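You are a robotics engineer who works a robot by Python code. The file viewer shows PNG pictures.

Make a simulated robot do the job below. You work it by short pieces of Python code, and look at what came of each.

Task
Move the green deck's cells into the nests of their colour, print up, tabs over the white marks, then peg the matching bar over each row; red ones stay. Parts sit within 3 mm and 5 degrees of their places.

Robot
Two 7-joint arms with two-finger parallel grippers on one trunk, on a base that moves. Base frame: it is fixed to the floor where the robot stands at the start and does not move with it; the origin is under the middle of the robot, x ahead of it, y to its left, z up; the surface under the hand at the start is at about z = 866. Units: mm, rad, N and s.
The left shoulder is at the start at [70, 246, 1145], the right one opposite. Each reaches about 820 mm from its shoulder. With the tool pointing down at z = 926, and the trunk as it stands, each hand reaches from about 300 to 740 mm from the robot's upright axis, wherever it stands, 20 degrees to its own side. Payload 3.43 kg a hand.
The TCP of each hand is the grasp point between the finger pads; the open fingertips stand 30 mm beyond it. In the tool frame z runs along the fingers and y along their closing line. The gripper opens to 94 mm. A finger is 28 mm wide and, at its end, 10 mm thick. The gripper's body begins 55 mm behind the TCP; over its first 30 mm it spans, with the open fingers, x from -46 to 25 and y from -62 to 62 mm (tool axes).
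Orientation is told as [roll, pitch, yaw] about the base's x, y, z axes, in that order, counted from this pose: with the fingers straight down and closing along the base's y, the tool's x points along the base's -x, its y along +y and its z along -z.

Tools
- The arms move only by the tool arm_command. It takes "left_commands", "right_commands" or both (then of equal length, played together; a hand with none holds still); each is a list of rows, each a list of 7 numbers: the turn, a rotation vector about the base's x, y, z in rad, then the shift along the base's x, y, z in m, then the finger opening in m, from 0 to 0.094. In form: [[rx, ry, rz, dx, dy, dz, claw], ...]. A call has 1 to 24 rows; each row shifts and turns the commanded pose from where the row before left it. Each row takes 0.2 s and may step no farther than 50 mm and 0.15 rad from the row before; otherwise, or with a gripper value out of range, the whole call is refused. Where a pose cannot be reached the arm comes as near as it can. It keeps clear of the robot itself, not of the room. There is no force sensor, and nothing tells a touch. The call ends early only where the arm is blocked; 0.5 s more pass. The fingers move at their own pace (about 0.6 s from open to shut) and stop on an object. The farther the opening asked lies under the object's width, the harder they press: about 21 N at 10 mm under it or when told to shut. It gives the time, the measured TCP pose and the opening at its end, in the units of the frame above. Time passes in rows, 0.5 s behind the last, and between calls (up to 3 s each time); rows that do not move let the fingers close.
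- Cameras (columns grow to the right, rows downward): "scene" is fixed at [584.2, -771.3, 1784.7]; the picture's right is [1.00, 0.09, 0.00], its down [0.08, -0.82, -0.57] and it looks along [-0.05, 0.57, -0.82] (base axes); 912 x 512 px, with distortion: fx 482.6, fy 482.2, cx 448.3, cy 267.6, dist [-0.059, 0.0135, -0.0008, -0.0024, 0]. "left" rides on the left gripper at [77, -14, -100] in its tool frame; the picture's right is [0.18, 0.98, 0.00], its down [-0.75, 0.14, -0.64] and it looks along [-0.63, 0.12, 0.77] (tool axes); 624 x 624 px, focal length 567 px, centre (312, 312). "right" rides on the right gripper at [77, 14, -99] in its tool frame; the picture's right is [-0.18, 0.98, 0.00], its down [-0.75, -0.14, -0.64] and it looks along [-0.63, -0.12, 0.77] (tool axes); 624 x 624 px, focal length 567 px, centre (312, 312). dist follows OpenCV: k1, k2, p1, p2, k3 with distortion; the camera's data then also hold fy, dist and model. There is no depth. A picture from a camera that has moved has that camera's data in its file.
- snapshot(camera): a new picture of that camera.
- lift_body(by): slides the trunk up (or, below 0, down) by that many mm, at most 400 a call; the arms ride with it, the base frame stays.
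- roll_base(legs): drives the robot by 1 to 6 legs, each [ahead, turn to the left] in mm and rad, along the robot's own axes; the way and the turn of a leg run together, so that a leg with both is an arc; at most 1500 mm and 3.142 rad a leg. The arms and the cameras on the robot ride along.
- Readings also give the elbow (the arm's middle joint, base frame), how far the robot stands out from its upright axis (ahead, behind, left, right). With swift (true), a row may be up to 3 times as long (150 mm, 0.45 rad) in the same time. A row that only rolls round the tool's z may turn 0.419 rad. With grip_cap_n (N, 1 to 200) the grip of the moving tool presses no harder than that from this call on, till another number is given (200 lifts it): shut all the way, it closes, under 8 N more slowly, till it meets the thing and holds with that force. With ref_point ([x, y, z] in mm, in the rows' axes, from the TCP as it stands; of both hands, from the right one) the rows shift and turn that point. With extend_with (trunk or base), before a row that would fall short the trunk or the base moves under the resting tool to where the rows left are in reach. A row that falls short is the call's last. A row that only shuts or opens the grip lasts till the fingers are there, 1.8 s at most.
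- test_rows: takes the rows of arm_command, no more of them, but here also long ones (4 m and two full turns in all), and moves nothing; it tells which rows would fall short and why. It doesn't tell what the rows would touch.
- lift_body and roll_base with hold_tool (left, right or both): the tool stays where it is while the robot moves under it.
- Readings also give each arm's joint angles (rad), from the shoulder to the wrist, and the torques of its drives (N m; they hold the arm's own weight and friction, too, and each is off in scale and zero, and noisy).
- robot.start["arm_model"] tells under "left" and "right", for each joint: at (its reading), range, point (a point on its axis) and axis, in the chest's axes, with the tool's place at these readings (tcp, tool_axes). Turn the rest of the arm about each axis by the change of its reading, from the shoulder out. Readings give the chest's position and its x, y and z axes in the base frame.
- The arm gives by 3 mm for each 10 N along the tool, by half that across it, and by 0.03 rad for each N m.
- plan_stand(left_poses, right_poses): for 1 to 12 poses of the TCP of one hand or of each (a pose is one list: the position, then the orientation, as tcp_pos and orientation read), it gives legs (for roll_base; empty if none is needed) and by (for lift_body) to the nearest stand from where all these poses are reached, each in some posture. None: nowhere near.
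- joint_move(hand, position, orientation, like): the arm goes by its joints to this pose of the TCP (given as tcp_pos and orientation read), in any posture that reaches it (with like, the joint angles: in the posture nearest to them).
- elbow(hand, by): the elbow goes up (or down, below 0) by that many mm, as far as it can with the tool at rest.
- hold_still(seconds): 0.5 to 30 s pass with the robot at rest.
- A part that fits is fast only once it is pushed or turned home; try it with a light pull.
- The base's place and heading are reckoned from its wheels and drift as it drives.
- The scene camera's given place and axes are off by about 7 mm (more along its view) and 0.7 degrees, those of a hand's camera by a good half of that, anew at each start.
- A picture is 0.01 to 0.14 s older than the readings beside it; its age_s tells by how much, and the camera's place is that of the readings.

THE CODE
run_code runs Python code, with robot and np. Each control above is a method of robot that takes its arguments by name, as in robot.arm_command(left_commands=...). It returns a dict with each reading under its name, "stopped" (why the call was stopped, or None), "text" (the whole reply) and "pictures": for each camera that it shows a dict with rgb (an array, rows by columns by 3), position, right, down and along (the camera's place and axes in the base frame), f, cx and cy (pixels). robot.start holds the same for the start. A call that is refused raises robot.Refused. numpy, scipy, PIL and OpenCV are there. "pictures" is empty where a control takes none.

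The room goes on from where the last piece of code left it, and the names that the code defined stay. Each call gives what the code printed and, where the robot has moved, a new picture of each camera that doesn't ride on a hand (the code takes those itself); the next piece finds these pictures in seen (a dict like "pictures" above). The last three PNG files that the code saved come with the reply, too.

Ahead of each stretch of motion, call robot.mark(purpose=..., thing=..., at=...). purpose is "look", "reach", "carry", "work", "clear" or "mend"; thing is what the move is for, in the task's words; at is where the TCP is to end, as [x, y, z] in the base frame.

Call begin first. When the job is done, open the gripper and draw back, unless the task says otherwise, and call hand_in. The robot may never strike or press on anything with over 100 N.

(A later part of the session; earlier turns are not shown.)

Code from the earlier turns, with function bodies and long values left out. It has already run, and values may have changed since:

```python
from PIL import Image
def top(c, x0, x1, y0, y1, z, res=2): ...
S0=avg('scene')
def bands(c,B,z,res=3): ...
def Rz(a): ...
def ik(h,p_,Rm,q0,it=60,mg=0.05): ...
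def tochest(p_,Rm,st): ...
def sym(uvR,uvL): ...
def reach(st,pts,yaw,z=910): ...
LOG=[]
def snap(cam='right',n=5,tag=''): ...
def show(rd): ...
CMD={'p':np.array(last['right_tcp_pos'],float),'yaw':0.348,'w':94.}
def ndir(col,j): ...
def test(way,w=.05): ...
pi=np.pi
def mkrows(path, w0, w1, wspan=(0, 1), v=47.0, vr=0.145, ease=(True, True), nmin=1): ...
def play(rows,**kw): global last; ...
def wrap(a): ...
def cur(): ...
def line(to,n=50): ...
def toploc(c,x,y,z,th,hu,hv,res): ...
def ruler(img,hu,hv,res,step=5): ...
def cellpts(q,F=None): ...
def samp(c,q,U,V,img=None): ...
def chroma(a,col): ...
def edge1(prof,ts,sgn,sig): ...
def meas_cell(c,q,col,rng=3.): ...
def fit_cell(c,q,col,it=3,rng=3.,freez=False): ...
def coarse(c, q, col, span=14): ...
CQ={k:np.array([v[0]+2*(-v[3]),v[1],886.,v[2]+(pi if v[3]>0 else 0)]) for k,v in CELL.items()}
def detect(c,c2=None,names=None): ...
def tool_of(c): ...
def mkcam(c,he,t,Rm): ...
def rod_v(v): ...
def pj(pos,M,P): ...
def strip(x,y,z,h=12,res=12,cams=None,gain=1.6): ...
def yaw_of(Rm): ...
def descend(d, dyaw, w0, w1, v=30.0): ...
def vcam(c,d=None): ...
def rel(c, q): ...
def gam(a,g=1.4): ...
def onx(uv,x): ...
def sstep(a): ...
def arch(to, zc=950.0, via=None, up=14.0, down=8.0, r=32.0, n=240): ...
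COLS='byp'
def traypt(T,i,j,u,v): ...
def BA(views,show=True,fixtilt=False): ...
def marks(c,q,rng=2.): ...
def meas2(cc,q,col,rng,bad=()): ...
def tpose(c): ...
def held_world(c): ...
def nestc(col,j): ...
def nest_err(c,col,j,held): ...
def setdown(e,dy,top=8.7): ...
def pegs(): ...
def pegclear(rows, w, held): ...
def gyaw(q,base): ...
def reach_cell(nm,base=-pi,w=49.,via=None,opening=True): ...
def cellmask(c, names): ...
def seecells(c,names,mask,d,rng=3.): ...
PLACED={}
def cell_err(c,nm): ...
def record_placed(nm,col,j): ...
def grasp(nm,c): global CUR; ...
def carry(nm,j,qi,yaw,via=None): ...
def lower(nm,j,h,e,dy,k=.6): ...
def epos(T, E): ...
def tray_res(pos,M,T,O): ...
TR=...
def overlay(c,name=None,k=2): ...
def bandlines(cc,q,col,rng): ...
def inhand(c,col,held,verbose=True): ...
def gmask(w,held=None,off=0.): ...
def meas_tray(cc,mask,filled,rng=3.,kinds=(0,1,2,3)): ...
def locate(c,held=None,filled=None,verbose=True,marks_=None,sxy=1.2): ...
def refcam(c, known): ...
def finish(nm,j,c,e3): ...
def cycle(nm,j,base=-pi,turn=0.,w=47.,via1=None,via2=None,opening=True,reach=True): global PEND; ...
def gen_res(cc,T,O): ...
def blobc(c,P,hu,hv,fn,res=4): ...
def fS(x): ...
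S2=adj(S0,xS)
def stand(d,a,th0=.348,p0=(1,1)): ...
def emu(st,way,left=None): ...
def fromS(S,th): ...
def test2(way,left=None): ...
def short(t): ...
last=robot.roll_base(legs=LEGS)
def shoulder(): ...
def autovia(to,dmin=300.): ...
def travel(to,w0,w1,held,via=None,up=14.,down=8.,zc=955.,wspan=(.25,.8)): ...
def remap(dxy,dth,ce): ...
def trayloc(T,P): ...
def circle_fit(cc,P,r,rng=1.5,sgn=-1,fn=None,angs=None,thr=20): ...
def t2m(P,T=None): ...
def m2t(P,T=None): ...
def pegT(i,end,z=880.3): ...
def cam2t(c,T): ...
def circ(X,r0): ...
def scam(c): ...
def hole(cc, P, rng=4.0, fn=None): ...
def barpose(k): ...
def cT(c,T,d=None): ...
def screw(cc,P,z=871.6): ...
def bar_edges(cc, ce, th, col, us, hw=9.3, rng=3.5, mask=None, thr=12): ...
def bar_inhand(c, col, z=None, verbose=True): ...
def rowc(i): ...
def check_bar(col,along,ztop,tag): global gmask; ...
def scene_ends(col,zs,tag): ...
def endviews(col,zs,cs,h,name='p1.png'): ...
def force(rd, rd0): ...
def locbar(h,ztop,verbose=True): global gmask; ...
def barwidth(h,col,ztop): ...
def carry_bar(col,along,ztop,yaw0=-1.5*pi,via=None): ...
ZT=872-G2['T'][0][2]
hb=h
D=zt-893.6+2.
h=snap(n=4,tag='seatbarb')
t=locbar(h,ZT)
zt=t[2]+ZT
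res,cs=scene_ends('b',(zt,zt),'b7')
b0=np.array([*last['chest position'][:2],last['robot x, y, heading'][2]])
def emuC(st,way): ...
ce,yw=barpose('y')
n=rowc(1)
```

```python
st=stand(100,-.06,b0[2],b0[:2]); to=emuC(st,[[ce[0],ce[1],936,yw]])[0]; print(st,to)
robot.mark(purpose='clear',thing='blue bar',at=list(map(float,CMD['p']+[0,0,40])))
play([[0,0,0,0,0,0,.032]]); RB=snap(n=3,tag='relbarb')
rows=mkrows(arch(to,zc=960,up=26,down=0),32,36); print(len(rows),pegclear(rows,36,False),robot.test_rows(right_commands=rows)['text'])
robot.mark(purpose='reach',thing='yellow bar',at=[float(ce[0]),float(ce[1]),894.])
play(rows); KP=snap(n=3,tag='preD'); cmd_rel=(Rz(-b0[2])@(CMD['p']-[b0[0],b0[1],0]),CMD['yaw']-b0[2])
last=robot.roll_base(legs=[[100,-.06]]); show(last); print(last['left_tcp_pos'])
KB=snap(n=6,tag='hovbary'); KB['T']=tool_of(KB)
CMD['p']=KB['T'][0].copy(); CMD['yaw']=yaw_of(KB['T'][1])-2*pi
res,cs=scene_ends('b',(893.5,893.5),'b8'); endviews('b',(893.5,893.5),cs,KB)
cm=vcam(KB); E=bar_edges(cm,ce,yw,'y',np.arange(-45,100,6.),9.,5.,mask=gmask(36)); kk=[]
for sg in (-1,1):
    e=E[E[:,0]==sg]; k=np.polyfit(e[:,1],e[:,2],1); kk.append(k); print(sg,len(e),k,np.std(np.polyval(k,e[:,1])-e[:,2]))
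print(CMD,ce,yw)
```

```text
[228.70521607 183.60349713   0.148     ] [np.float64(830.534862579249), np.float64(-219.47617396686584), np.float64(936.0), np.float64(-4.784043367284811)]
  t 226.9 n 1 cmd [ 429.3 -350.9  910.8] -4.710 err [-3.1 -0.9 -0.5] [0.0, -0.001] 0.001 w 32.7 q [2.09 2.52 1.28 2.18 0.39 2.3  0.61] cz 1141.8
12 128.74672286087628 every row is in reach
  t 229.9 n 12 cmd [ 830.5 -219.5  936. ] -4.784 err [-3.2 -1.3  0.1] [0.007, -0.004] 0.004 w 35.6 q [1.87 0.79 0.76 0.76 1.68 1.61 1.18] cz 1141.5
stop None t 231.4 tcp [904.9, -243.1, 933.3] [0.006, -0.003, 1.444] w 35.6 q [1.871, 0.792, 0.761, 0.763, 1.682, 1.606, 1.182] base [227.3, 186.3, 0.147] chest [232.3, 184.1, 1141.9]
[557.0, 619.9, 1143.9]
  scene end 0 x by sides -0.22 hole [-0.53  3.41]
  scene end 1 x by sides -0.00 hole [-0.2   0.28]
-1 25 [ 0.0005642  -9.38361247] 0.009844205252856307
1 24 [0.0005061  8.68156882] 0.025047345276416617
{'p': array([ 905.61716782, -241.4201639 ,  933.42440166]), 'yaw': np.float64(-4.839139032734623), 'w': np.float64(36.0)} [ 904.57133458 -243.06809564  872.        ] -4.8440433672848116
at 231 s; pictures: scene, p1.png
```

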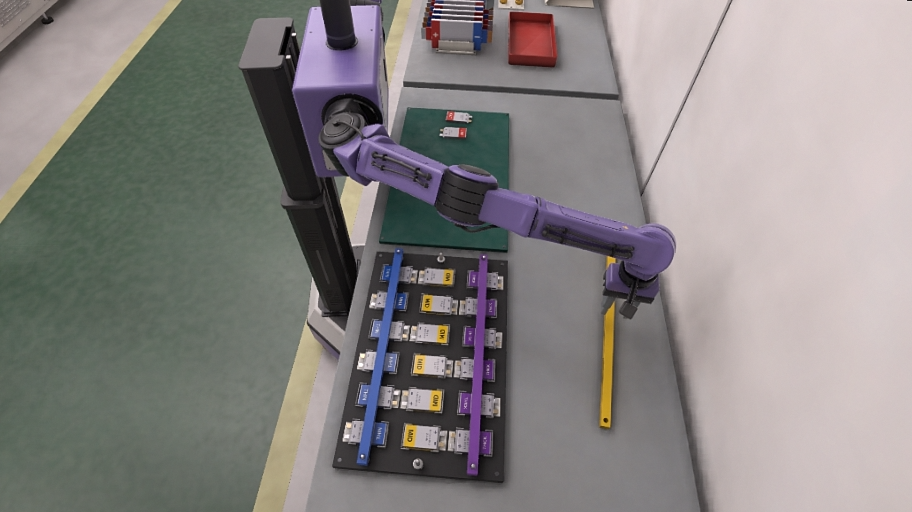

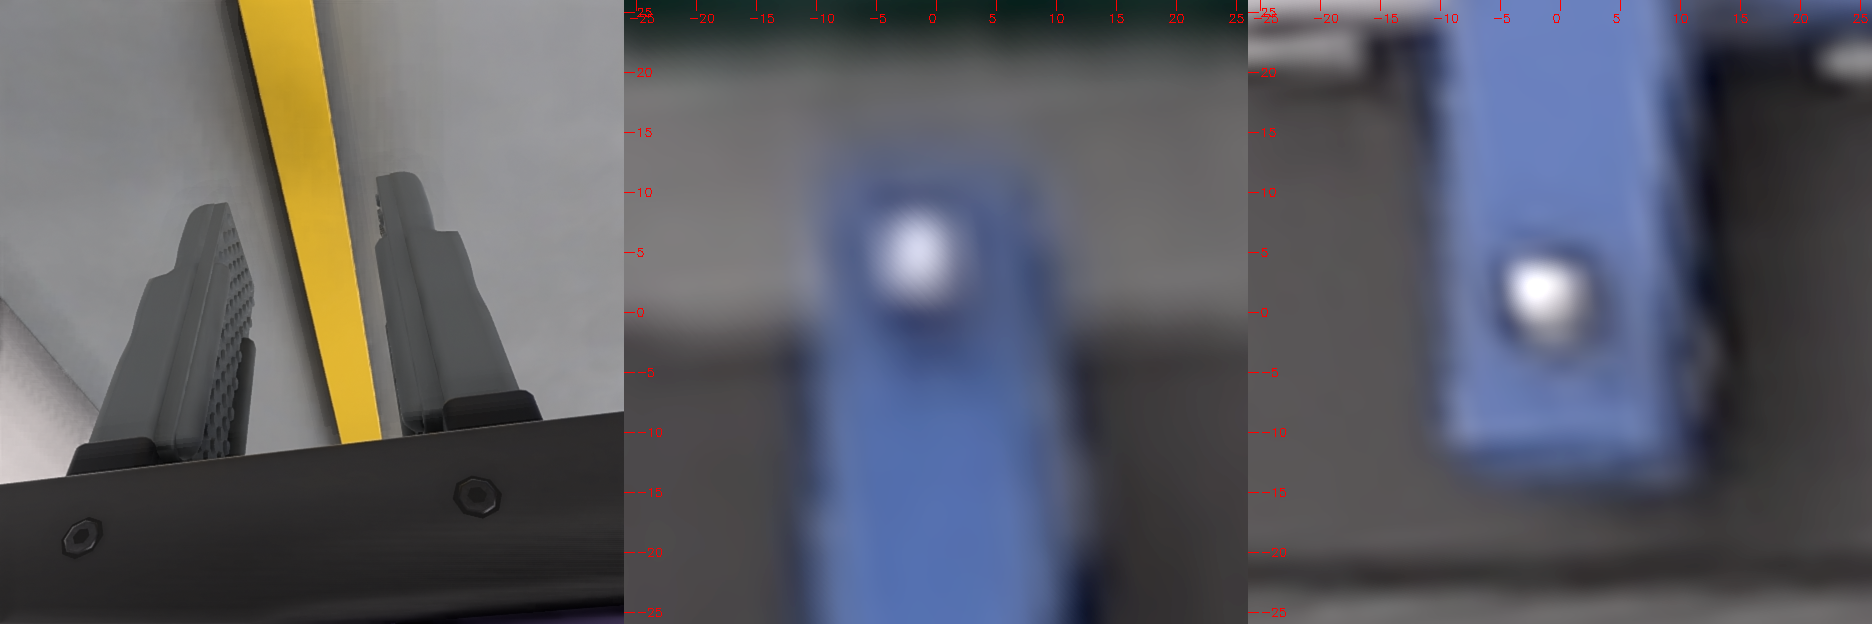

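```python
t,Rm=KB['T']; cy=ce+Rz(yw)@[0,-.35,0]; d=np.array([cy[0]-t[0],cy[1]-t[1],894-t[2]]); dy=yw+.0005-(yaw_of(Rm)-2*pi); print(d,dy)
play(descend(d,dy,36,36,v=22.))
G=snap(n=4,tag='prebary'); G['T']=tool_of(G); ks=bar_inhand(G,'y',872-G['T'][0][2]); print(G['T'][0])
assert abs(ks[-1][1]+9)<4 and 891<G['T'][0][2]<897
play([[0,0,0,0,0,0,.006]]); assert 16<last['right_gripper_width']<19
G2=snap(n=4,tag='gripbary'); G2['T']=tool_of(G2); ZT=872-G2['T'][0][2]; bar_inhand(G2,'y',ZT); print(G2['T'][0])
AL=float((ce-(G['T'][0]+G2['T'][0])/2)[:2]@[np.cos(yw),np.sin(yw)]); print('along',AL,'ztop',ZT)
carry_bar('y',AL,ZT)
h=snap(n=5,tag='barhovy'); h['T']=tool_of(h); t=locbar(h,ZT); zt=t[2]+ZT; hb=h
print('hand - row centre',np.round(t-rowc(1),2),'true-cmd',np.round(t-CMD['p'],2),'yaw %.4f'%wrap(yaw_of(tpose(h)[1])-CMD['yaw']),last['right_elbow'])
res,cs=scene_ends('y',(zt,zt),'b9'); endviews('y',(zt,zt),cs,h)
```

```text
[ -0.69886211  -1.69387778 -39.42440166] -0.004404334550188516
  t 232.5 n 3 cmd [ 904.9 -243.1  894. ] -4.844 err [-1.2 -1.7  1.4] [0.007, -0.004] 0.003 w 35.6 q [1.77 0.78 0.79 0.73 1.72 1.53 1.2 ] cz 1142.0
   side -1 31 31 u -56..64 slope -0.0033 off -9.94
   side 1 30 27 u -52..64 slope -0.0037 off 8.19
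[ 904.17590049 -244.68493678  894.92256574]
  t 233.2 n 1 cmd [ 904.9 -243.1  894. ] -4.844 err [-2.1 -1.3  0.5] [0.007, -0.004] 0.003 w 17.4 q [1.77 0.78 0.79 0.73 1.72 1.53 1.2 ] cz 1142.0
   side -1 21 21 u -56..64 slope -0.0021 off -8.95
   side 1 9 9 u -52..-20 slope -0.0037 off 9.24
[ 903.83435345 -243.59569741  895.45983557]
along 1.1372710865835978 ztop -23.459835572631732
  t 236.1 n 12 cmd [ 524.8 -352.5  943.8] -4.710 err [-1.5 -1.3  0.8] [0.004, -0.007] 0.002 w 17.6 q [2.12 2.39 1.33 2.12 0.37 2.44 0.51] cz 1144.5
  loc barhovy [ 0  0 16 19  0  0] {'B6': 2, 'Y1': 2, 'P1': 4} d [-0.97  0.7   0.54] sd [0.13 0.11 0.12] rms 0.30
hand - row centre [-2.47 -2.35 65.35] true-cmd [-2.47 -1.21  1.89] yaw -0.0006 [210.6, -290.5, 1039.3]
  scene end 0 x by sides -2.86 hole [-3.1  -1.27]
  scene end 1 x by sides -1.99 hole [-1.89 -2.44]
at 236 s; pictures: scene, p1.png
```

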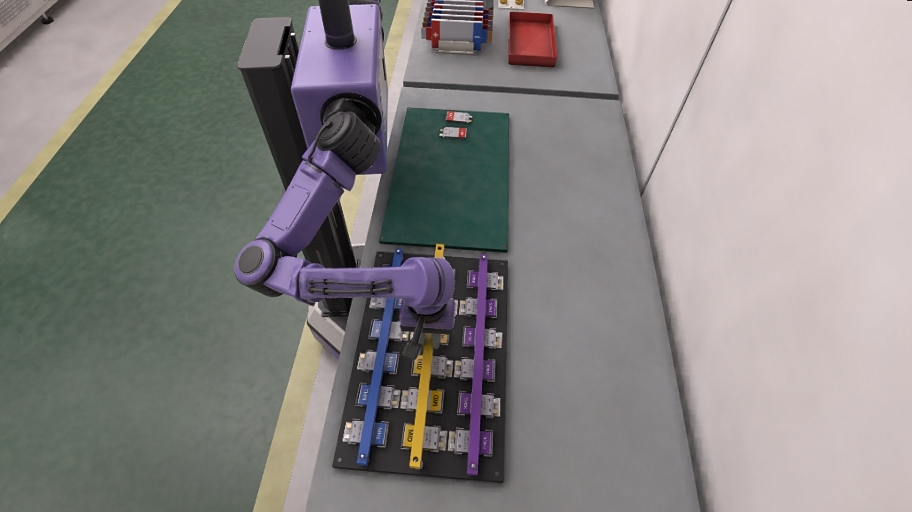

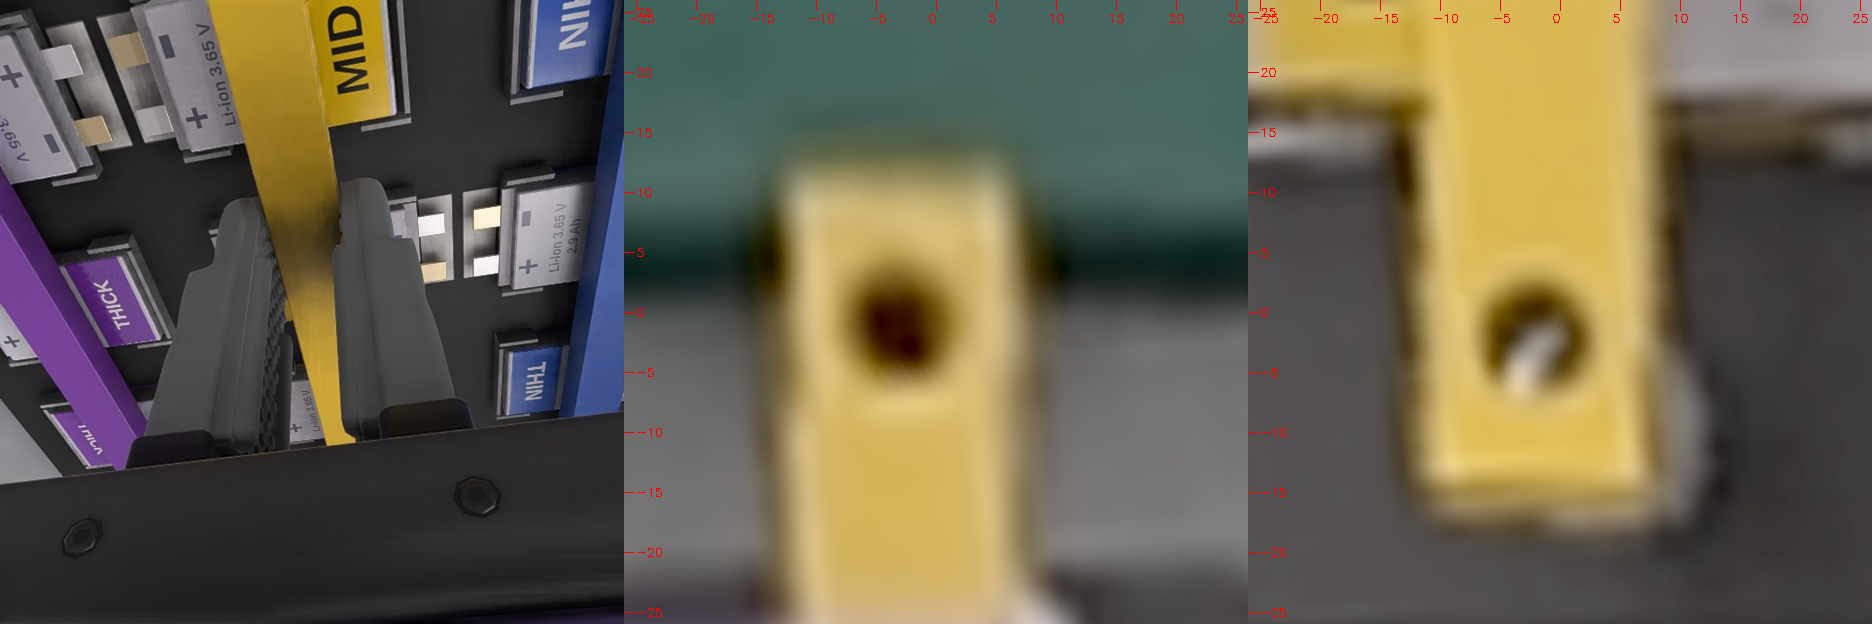

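```python
play([[0,0,-.002,.0023,.002,-.002,.006],[0,0,0,0,0,-.0015,.006]])
h=snap(n=4,tag='barhovy2'); h['T']=tool_of(h); t=locbar(h,ZT); zt=t[2]+ZT; hb=h
print('hand - row centre',np.round(t-rowc(1),2),'true-cmd',np.round(t-CMD['p'],2),zt)
res,cs=scene_ends('y',(zt,zt),'b10'); endviews('y',(zt,zt),cs,h)
```

```text
t 236.9 n 2 cmd [ 527.1 -350.5  940.3] -4.712 err [-1.5 -1.6  3.2] [0.004, -0.007] 0.004 w 17.6 q [2.13 2.39 1.31 2.12 0.37 2.43 0.52] cz 1144.5
  loc barhovy2 [ 0  0 16 20  0  0] {'B6': 2, 'B2': 2, 'Y1': 4, 'P1': 4} d [-1.21  0.37 -0.16] sd [0.12 0.1  0.11] rms 0.31
hand - row centre [ 0.23 -0.22 62.2 ] true-cmd [-2.07 -1.08  2.24] 919.0354201979308
  scene end 0 x by sides -0.06 hole [-0.3   0.83]
  scene end 1 x by sides 0.95 hole [ 0.59 -0.33]
at 237 s; pictures: scene, p1.png
```

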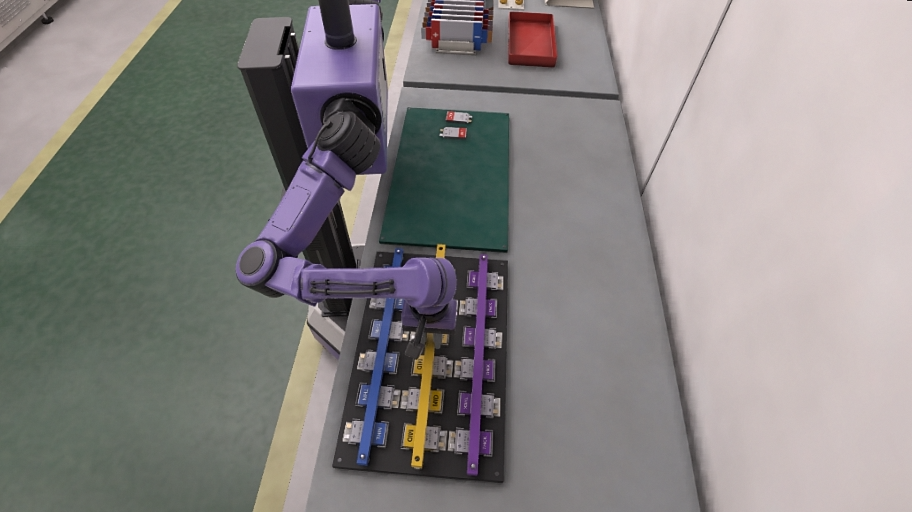

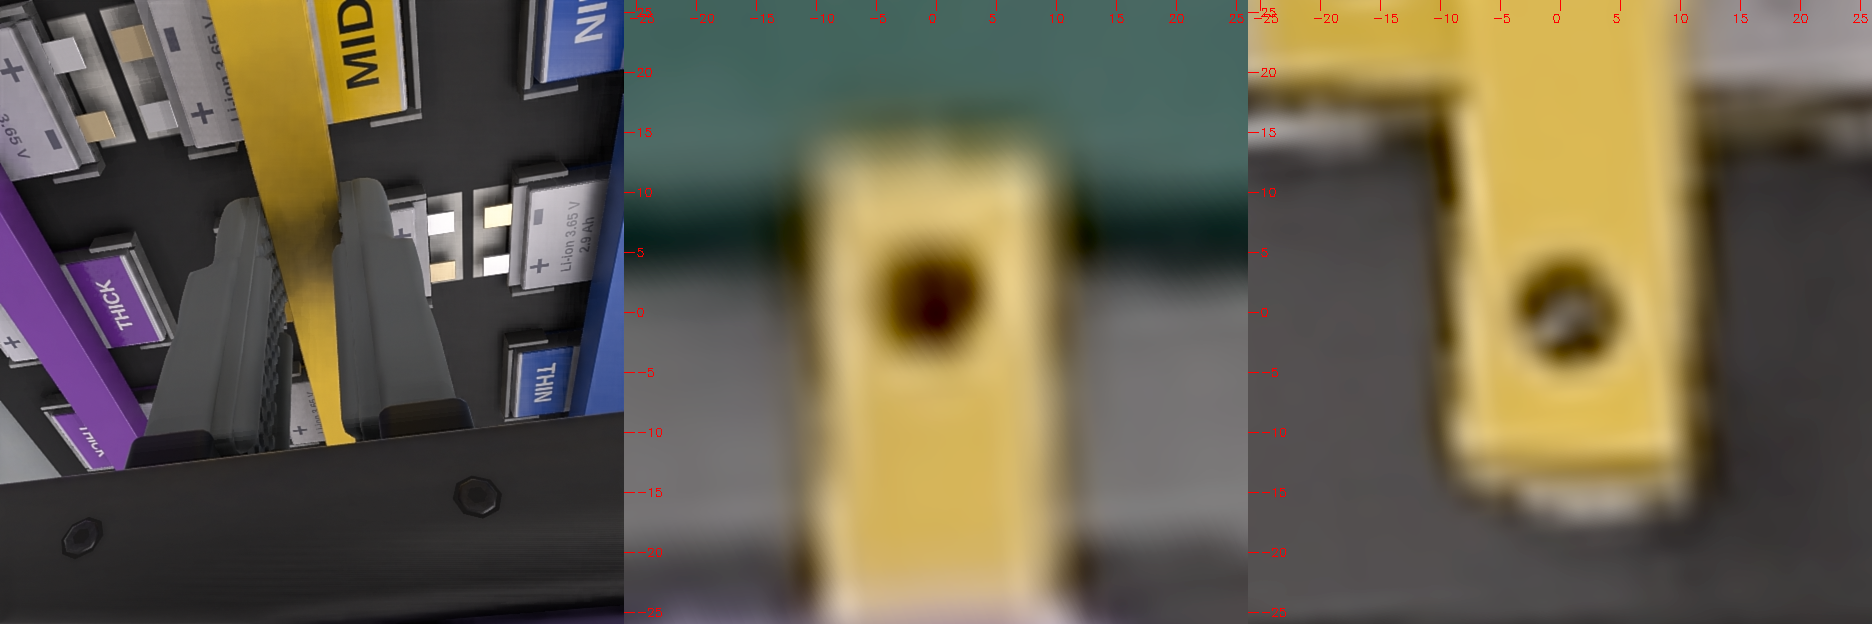

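```python
robot.mark(purpose='carry',thing='yellow bar',at=[float(rowc(1)[0]),float(rowc(1)[1]),float(893.6-ZT)])
D=zt-893.5+2.
play([[0,0,0,-.0002*(k==0),0,-D*f/1000,.006] for k,f in enumerate((.14,.14,.2,.22,.18,.12))])
h=snap(n=4,tag='seatbary'); t=locbar(h,ZT); zt=t[2]+ZT
print('bar top',zt,'force',force(last,hb['rd']),barwidth(h,'y',ZT),barwidth(hb,'y',ZT))
res,cs=scene_ends('y',(zt,zt),'b11'); endviews('y',(zt,zt),cs,h)
```

```text
t 238.4 n 6 cmd [ 526.9 -350.5  912.7] -4.712 err [-1.5 -2.1  3.6] [0.003, -0.002] 0.002 w 17.6 q [2.17 2.43 1.23 2.11 0.34 2.36 0.55] cz 1143.3
  loc seatbary [ 0  0 16 20  0  0] {'B6': 2, 'Y1': 3, 'P1': 2} d [-0.82 -0.13 -0.21] sd [0.09 0.08 0.09] rms 0.45
bar top 892.7381391937043 force [-1.9 -1.4  5.6] [-9.02, 9.2] [-8.98, 9.26]
  scene end 0 x by sides -0.33 hole [-0.1   2.36]
  scene end 1 x by sides -0.20 hole [-0.44  0.13]
at 238 s; pictures: scene, p1.png
```

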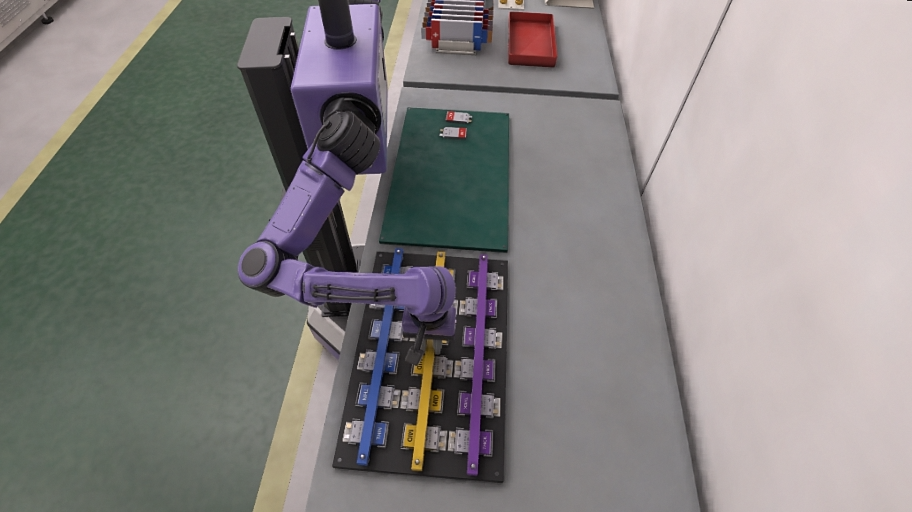

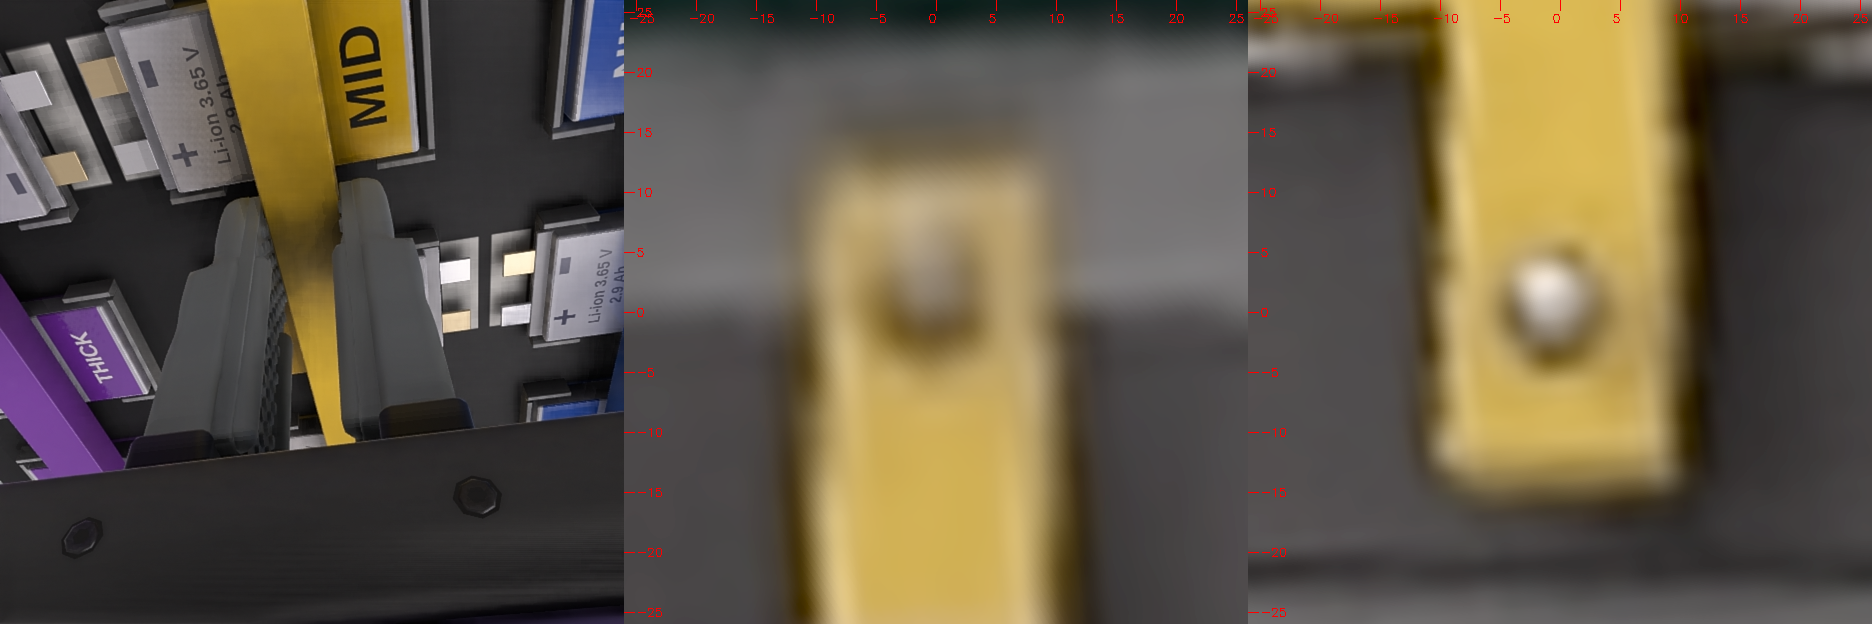

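```python
to=[640,-70,1080,CMD['yaw']]
rows=mkrows(arch(to,zc=1080,up=35,down=0,r=150),32,80,(.25,.9)); print(len(rows),robot.test_rows(right_commands=rows)['text'])
robot.mark(purpose='clear',thing='yellow bar',at=[640.,-70.,1080.])
play([[0,0,0,0,0,0,.032]]+rows)
SF=snap('scene',8,'final'); cs=scam(SF)
Image.fromarray(top(cs,-60,260,-435,75,885,3.5)).save('p1.png')
ims=[[ruler(gam(toploc(cs,*pegT(i,end)[:2],893.3,0,22,22,10),1.2),22,22,10) for i in range(3)] for end in (0,1)]
Image.fromarray(np.vstack([np.hstack(r_) for r_ in ims])).save('p2.png')
# the cells' colour bands against their nests, and the red cells against the start picture
for nm,(col,j) in sorted(PLACED.items(),key=lambda a:a[1]):
    i=COLS.index(col); P=np.array([i*TR['px']-ndir(col,j)*22.,-j*TR['py'],879.6])
    U,V=np.meshgrid(np.arange(-3,3.1,.5),np.arange(-26,26.01,.2)); f=chroma(samp(cs,np.r_[P,0],U,V),col).mean(1); v=V[:,0]
    e0=edge1(f[:130],v[:130],1,5); e1=edge1(f[130:],v[130:],-1,5)
    n=nestc(col,j); print(nm,col,j,'at release',np.round(CQ[nm][:3]-n,1),'| scene across %.1f'%((e0[0]+e1[0])/2))
for c_ in (S0,SF): print([(b[0],round(b[1],1),round(b[2],1),b[5]) for b in bands(dict(S2,rgb=c_['rgb']),(460,600,290,440),879.6) if b[0]=='r'])
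d=np.abs(SF['rgb'].astype(int)-S0['rgb']).max(-1).astype(np.uint8)
Image.fromarray(np.vstack([S0['rgb'][:150,380:640],SF['rgb'][:150,380:640]])).resize((1040,1200),Image.LANCZOS).save('p3.png')
```

```text
11 every row is in reach
  t 241.6 n 12 cmd [ 640.  -70. 1080.] -4.712 err [-2.8 -2.4  0.2] [0.009, 0.0] 0.000 w 80.4 q [1.95 1.44 1.61 2.22 0.98 2.38 1.65] cz 1138.9
B3 b 0 at release [ 0.4 -0.7  9.1] | scene across 5.8
B2 b 1 at release [ 0.3 -0.3  8.6] | scene across -0.2
B6 b 2 at release [0.7 0.  8.7] | scene across -0.1
B1 b 3 at release [-0.  -0.4  8.8] | scene across -0.5
B5 b 4 at release [ 0.7 -0.3  8.7] | scene across -0.3
B4 b 5 at release [-0.1  0.3  8.5] | scene across 0.0
P3 p 0 at release [ 0.1 -0.6  8.9] | scene across 0.1
P4 p 1 at release [0.1 0.4 8.4] | scene across 0.5
P1 p 2 at release [-0.7 -0.6  8.5] | scene across -0.4
P6 p 3 at release [0.1 0.2 8.6] | scene across 0.1
P2 p 4 at release [-0.2 -0.7  8.4] | scene across -0.5
P5 p 5 at release [-0.1 -0.3  8.5] | scene across -0.7
Y5 y 0 at release [ 0.  -0.   8.9] | scene across -0.1
Y4 y 1 at release [0.2 0.  8.6] | scene across 0.2
Y2 y 2 at release [ 0.1 -0.4  8.8] | scene across -0.6
Y1 y 3 at release [0.3 0.1 8.8] | scene across -0.0
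Y3 y 4 at release [0.  0.1 8.5] | scene across -0.1
Y6 y 5 at release [-0.9  0.7  8.7] | scene across 0.5
[('r', 543.0, 329.8, 90.0), ('r', 503.9, 401.2, 1.9)]
[('r', 541.9, 331.9, 90.0), ('r', 503.9, 401.7, 2.7)]
at 242 s; pictures: scene, p1.png, p2.png, p3.png
```

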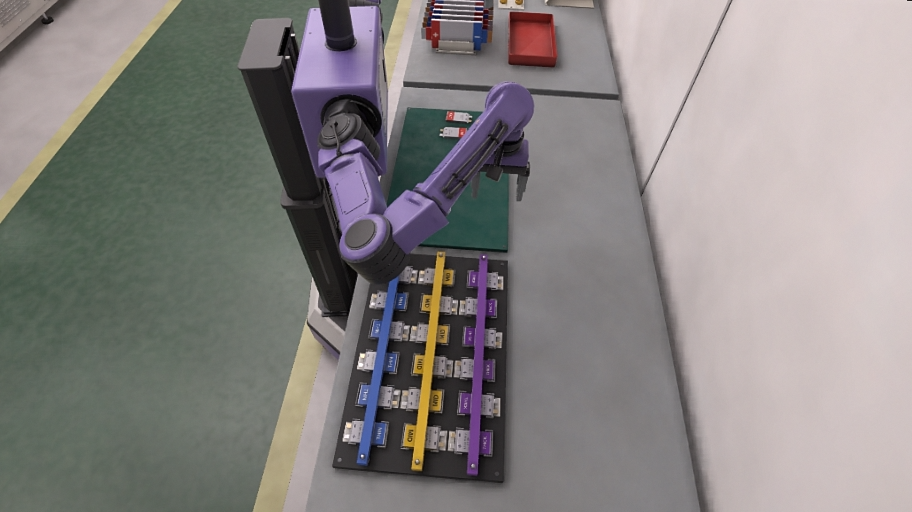

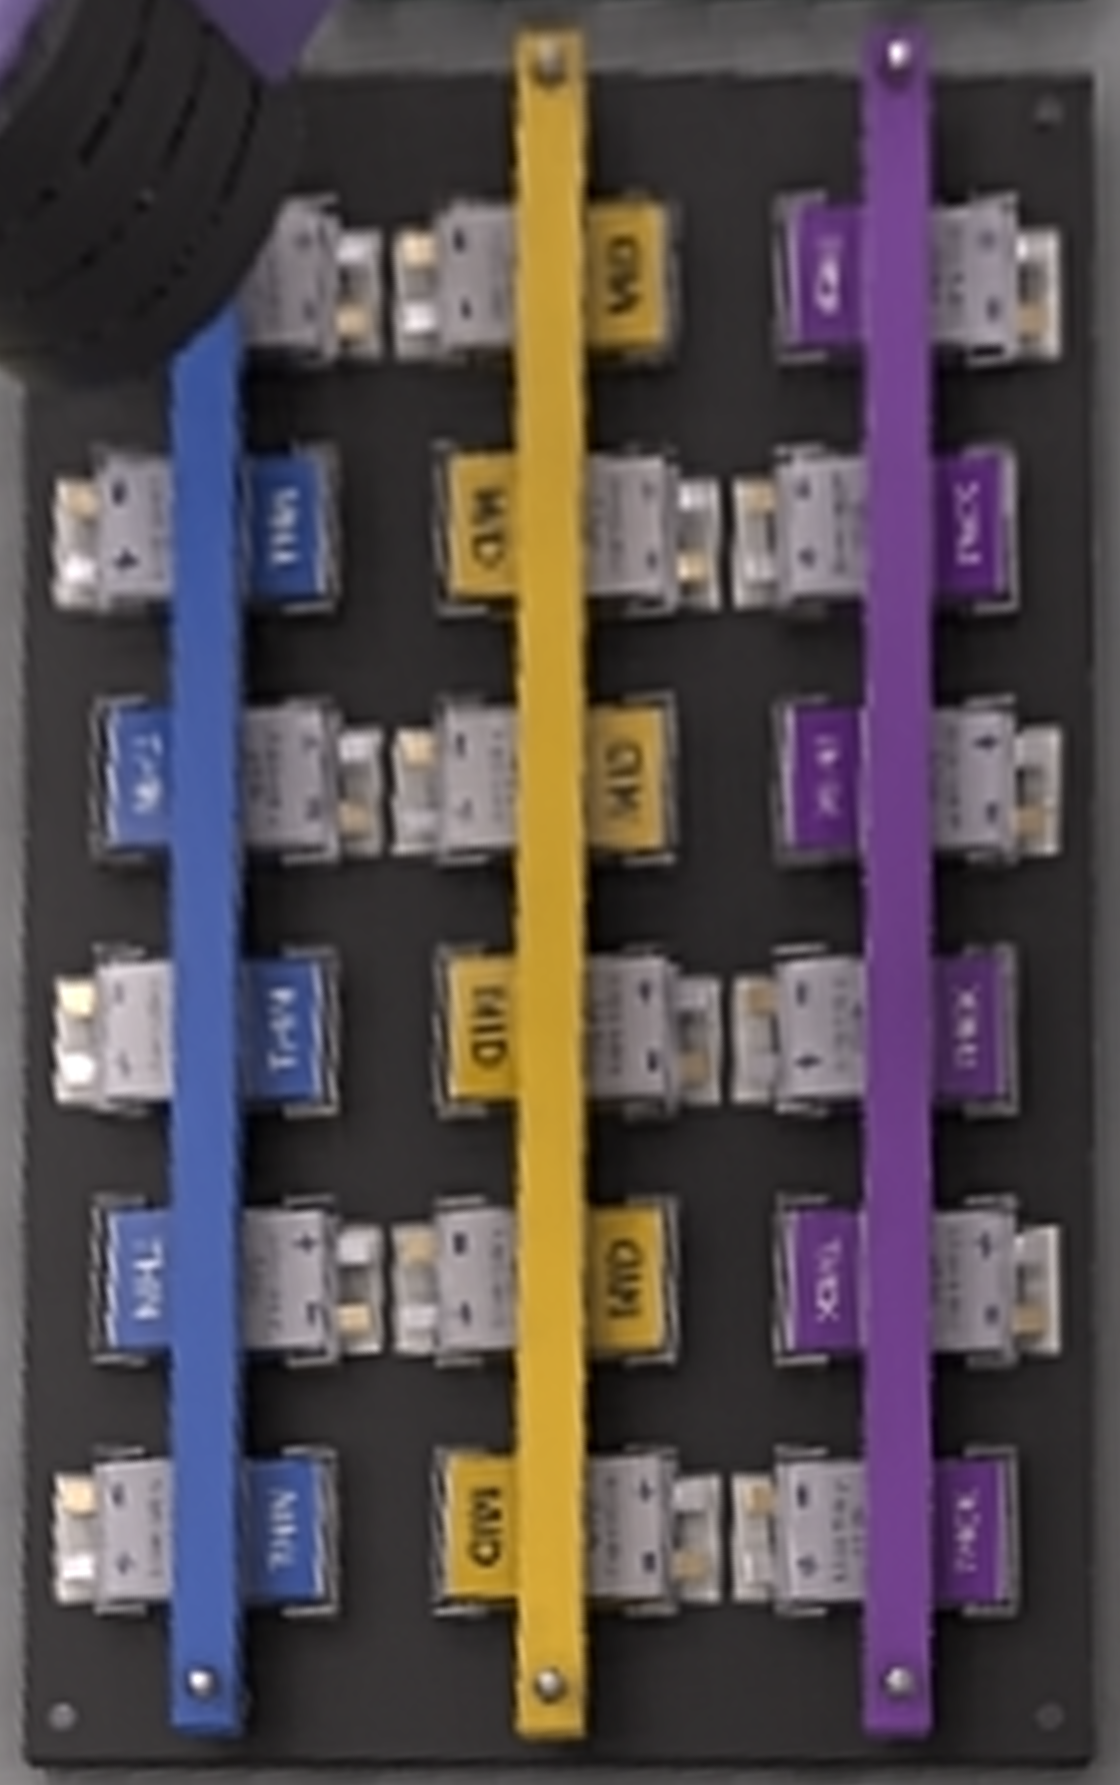

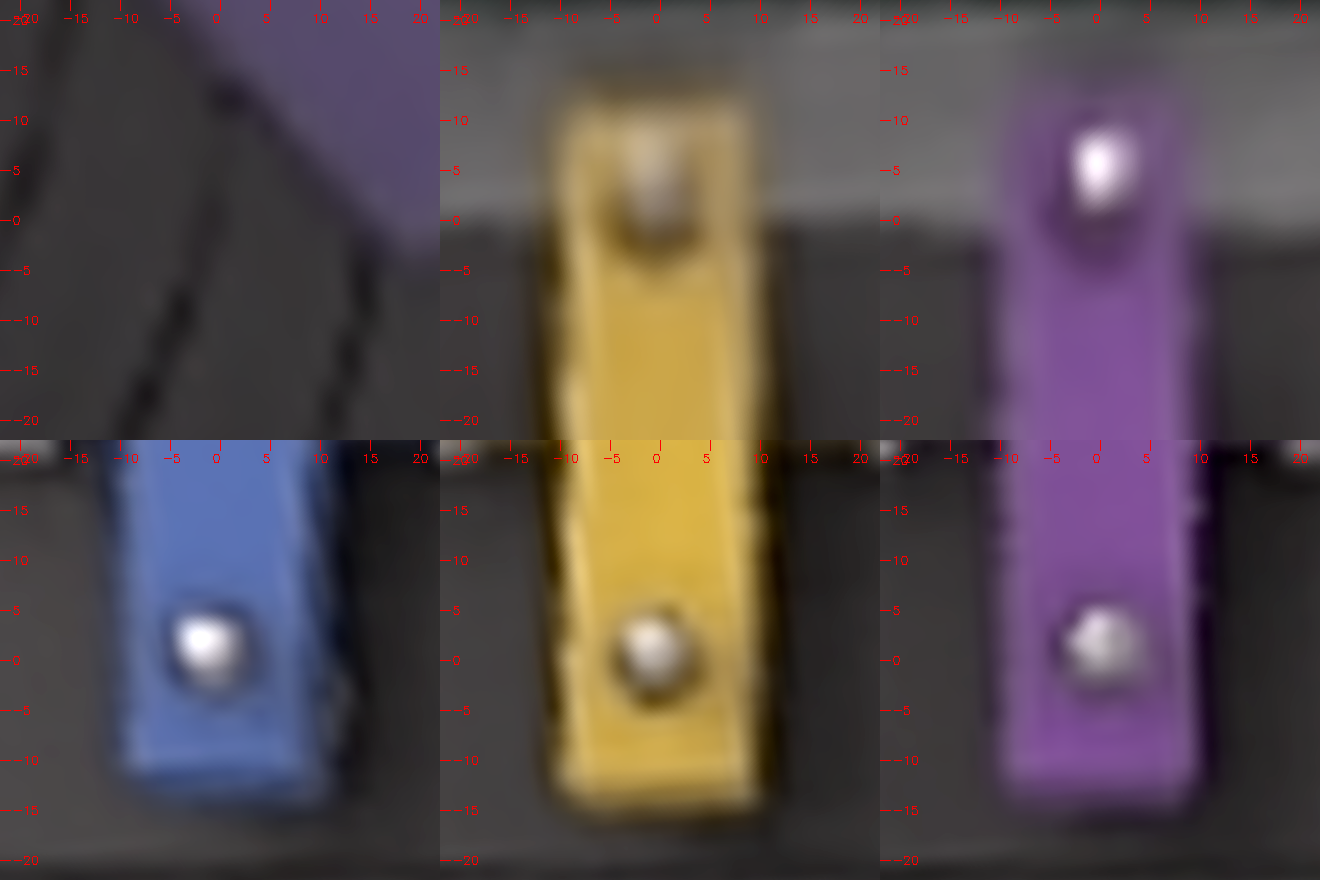

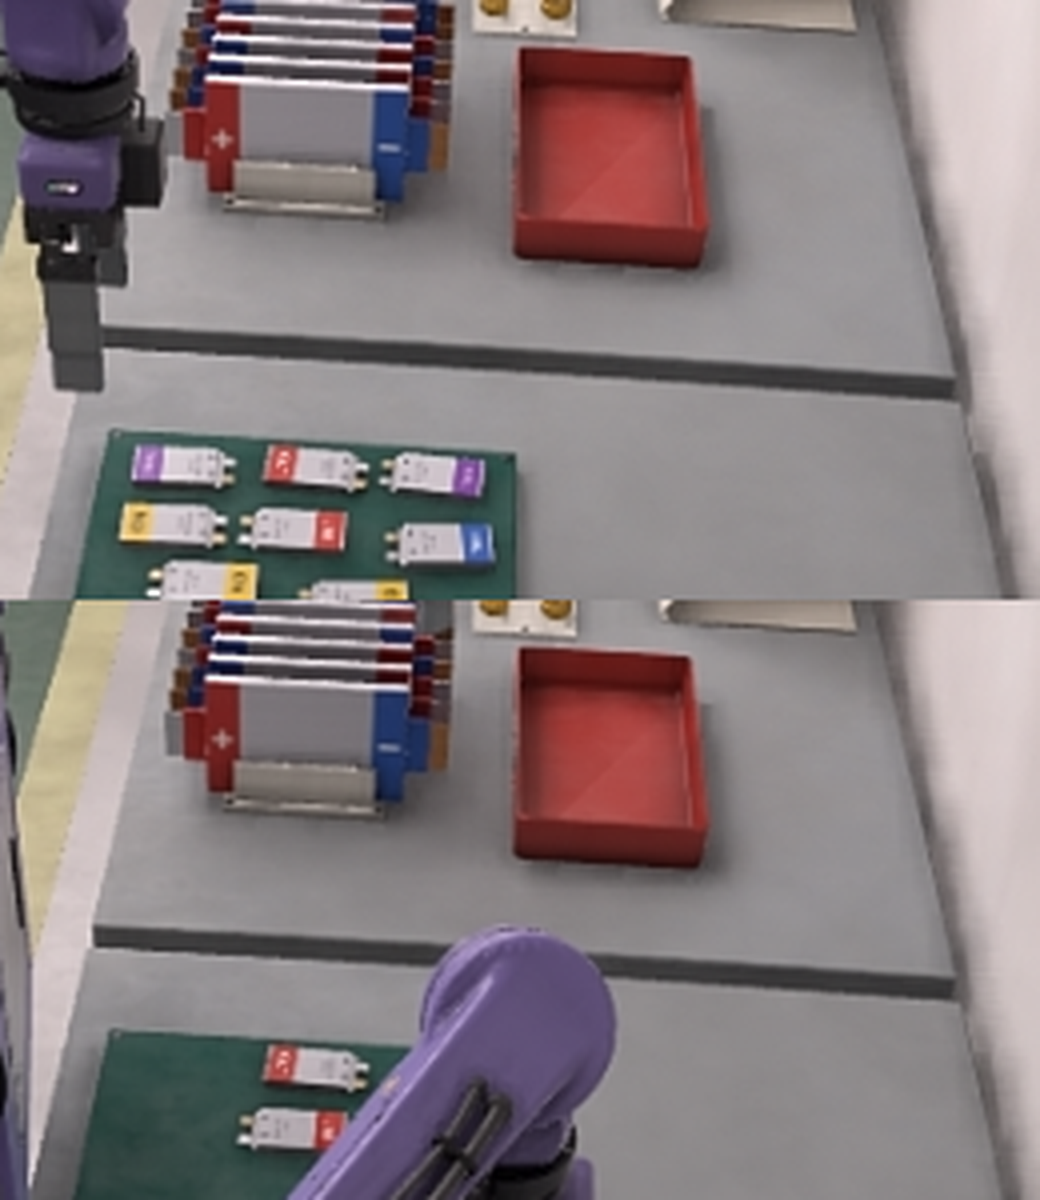

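```python
sc=[c for c in LOG if c['tag']=='b8'][-1]; c8=scam(sc)
P=np.array([-22.,0,879.6]); U,V=np.meshgrid(np.arange(-3,3.1,.5),np.arange(-26,26.01,.2)); f=chroma(samp(c8,np.r_[P,0],U,V),'b').mean(1); v=V[:,0]
print('first blue cell across %.1f'%((edge1(f[:130],v[:130],1,5)[0]+edge1(f[130:],v[130:],-1,5)[0])/2))
sc=[c for c in LOG if c['tag']=='b11'][-1]
for c_ in (S0,sc): print([(b[0],round(b[1],1),round(b[2],1),b[5]) for b in bands(dict(S2,rgb=c_['rgb']),(460,600,290,440),879.6) if b[0]=='r'])
print(last['right_elbow'],last['right_tcp_pos'],last['right_gripper_width'],last['left_tcp_pos'],last['left_gripper_width'])
```

```text
first blue cell across -0.7
[('r', 543.0, 329.8, 90.0), ('r', 503.9, 401.2, 1.9)]
[('r', 542.9, 330.0, 90.0), ('r', 503.9, 402.4, 1.4)]
[438.3, -319.7, 1168.2] [637.2, -72.4, 1080.2] 80.4 [553.7, 620.8, 1144.7] 94.1
at 242 s; pictures: none, as the robot has not moved
```

Request:
hand_in()

```text
Handed in.
```

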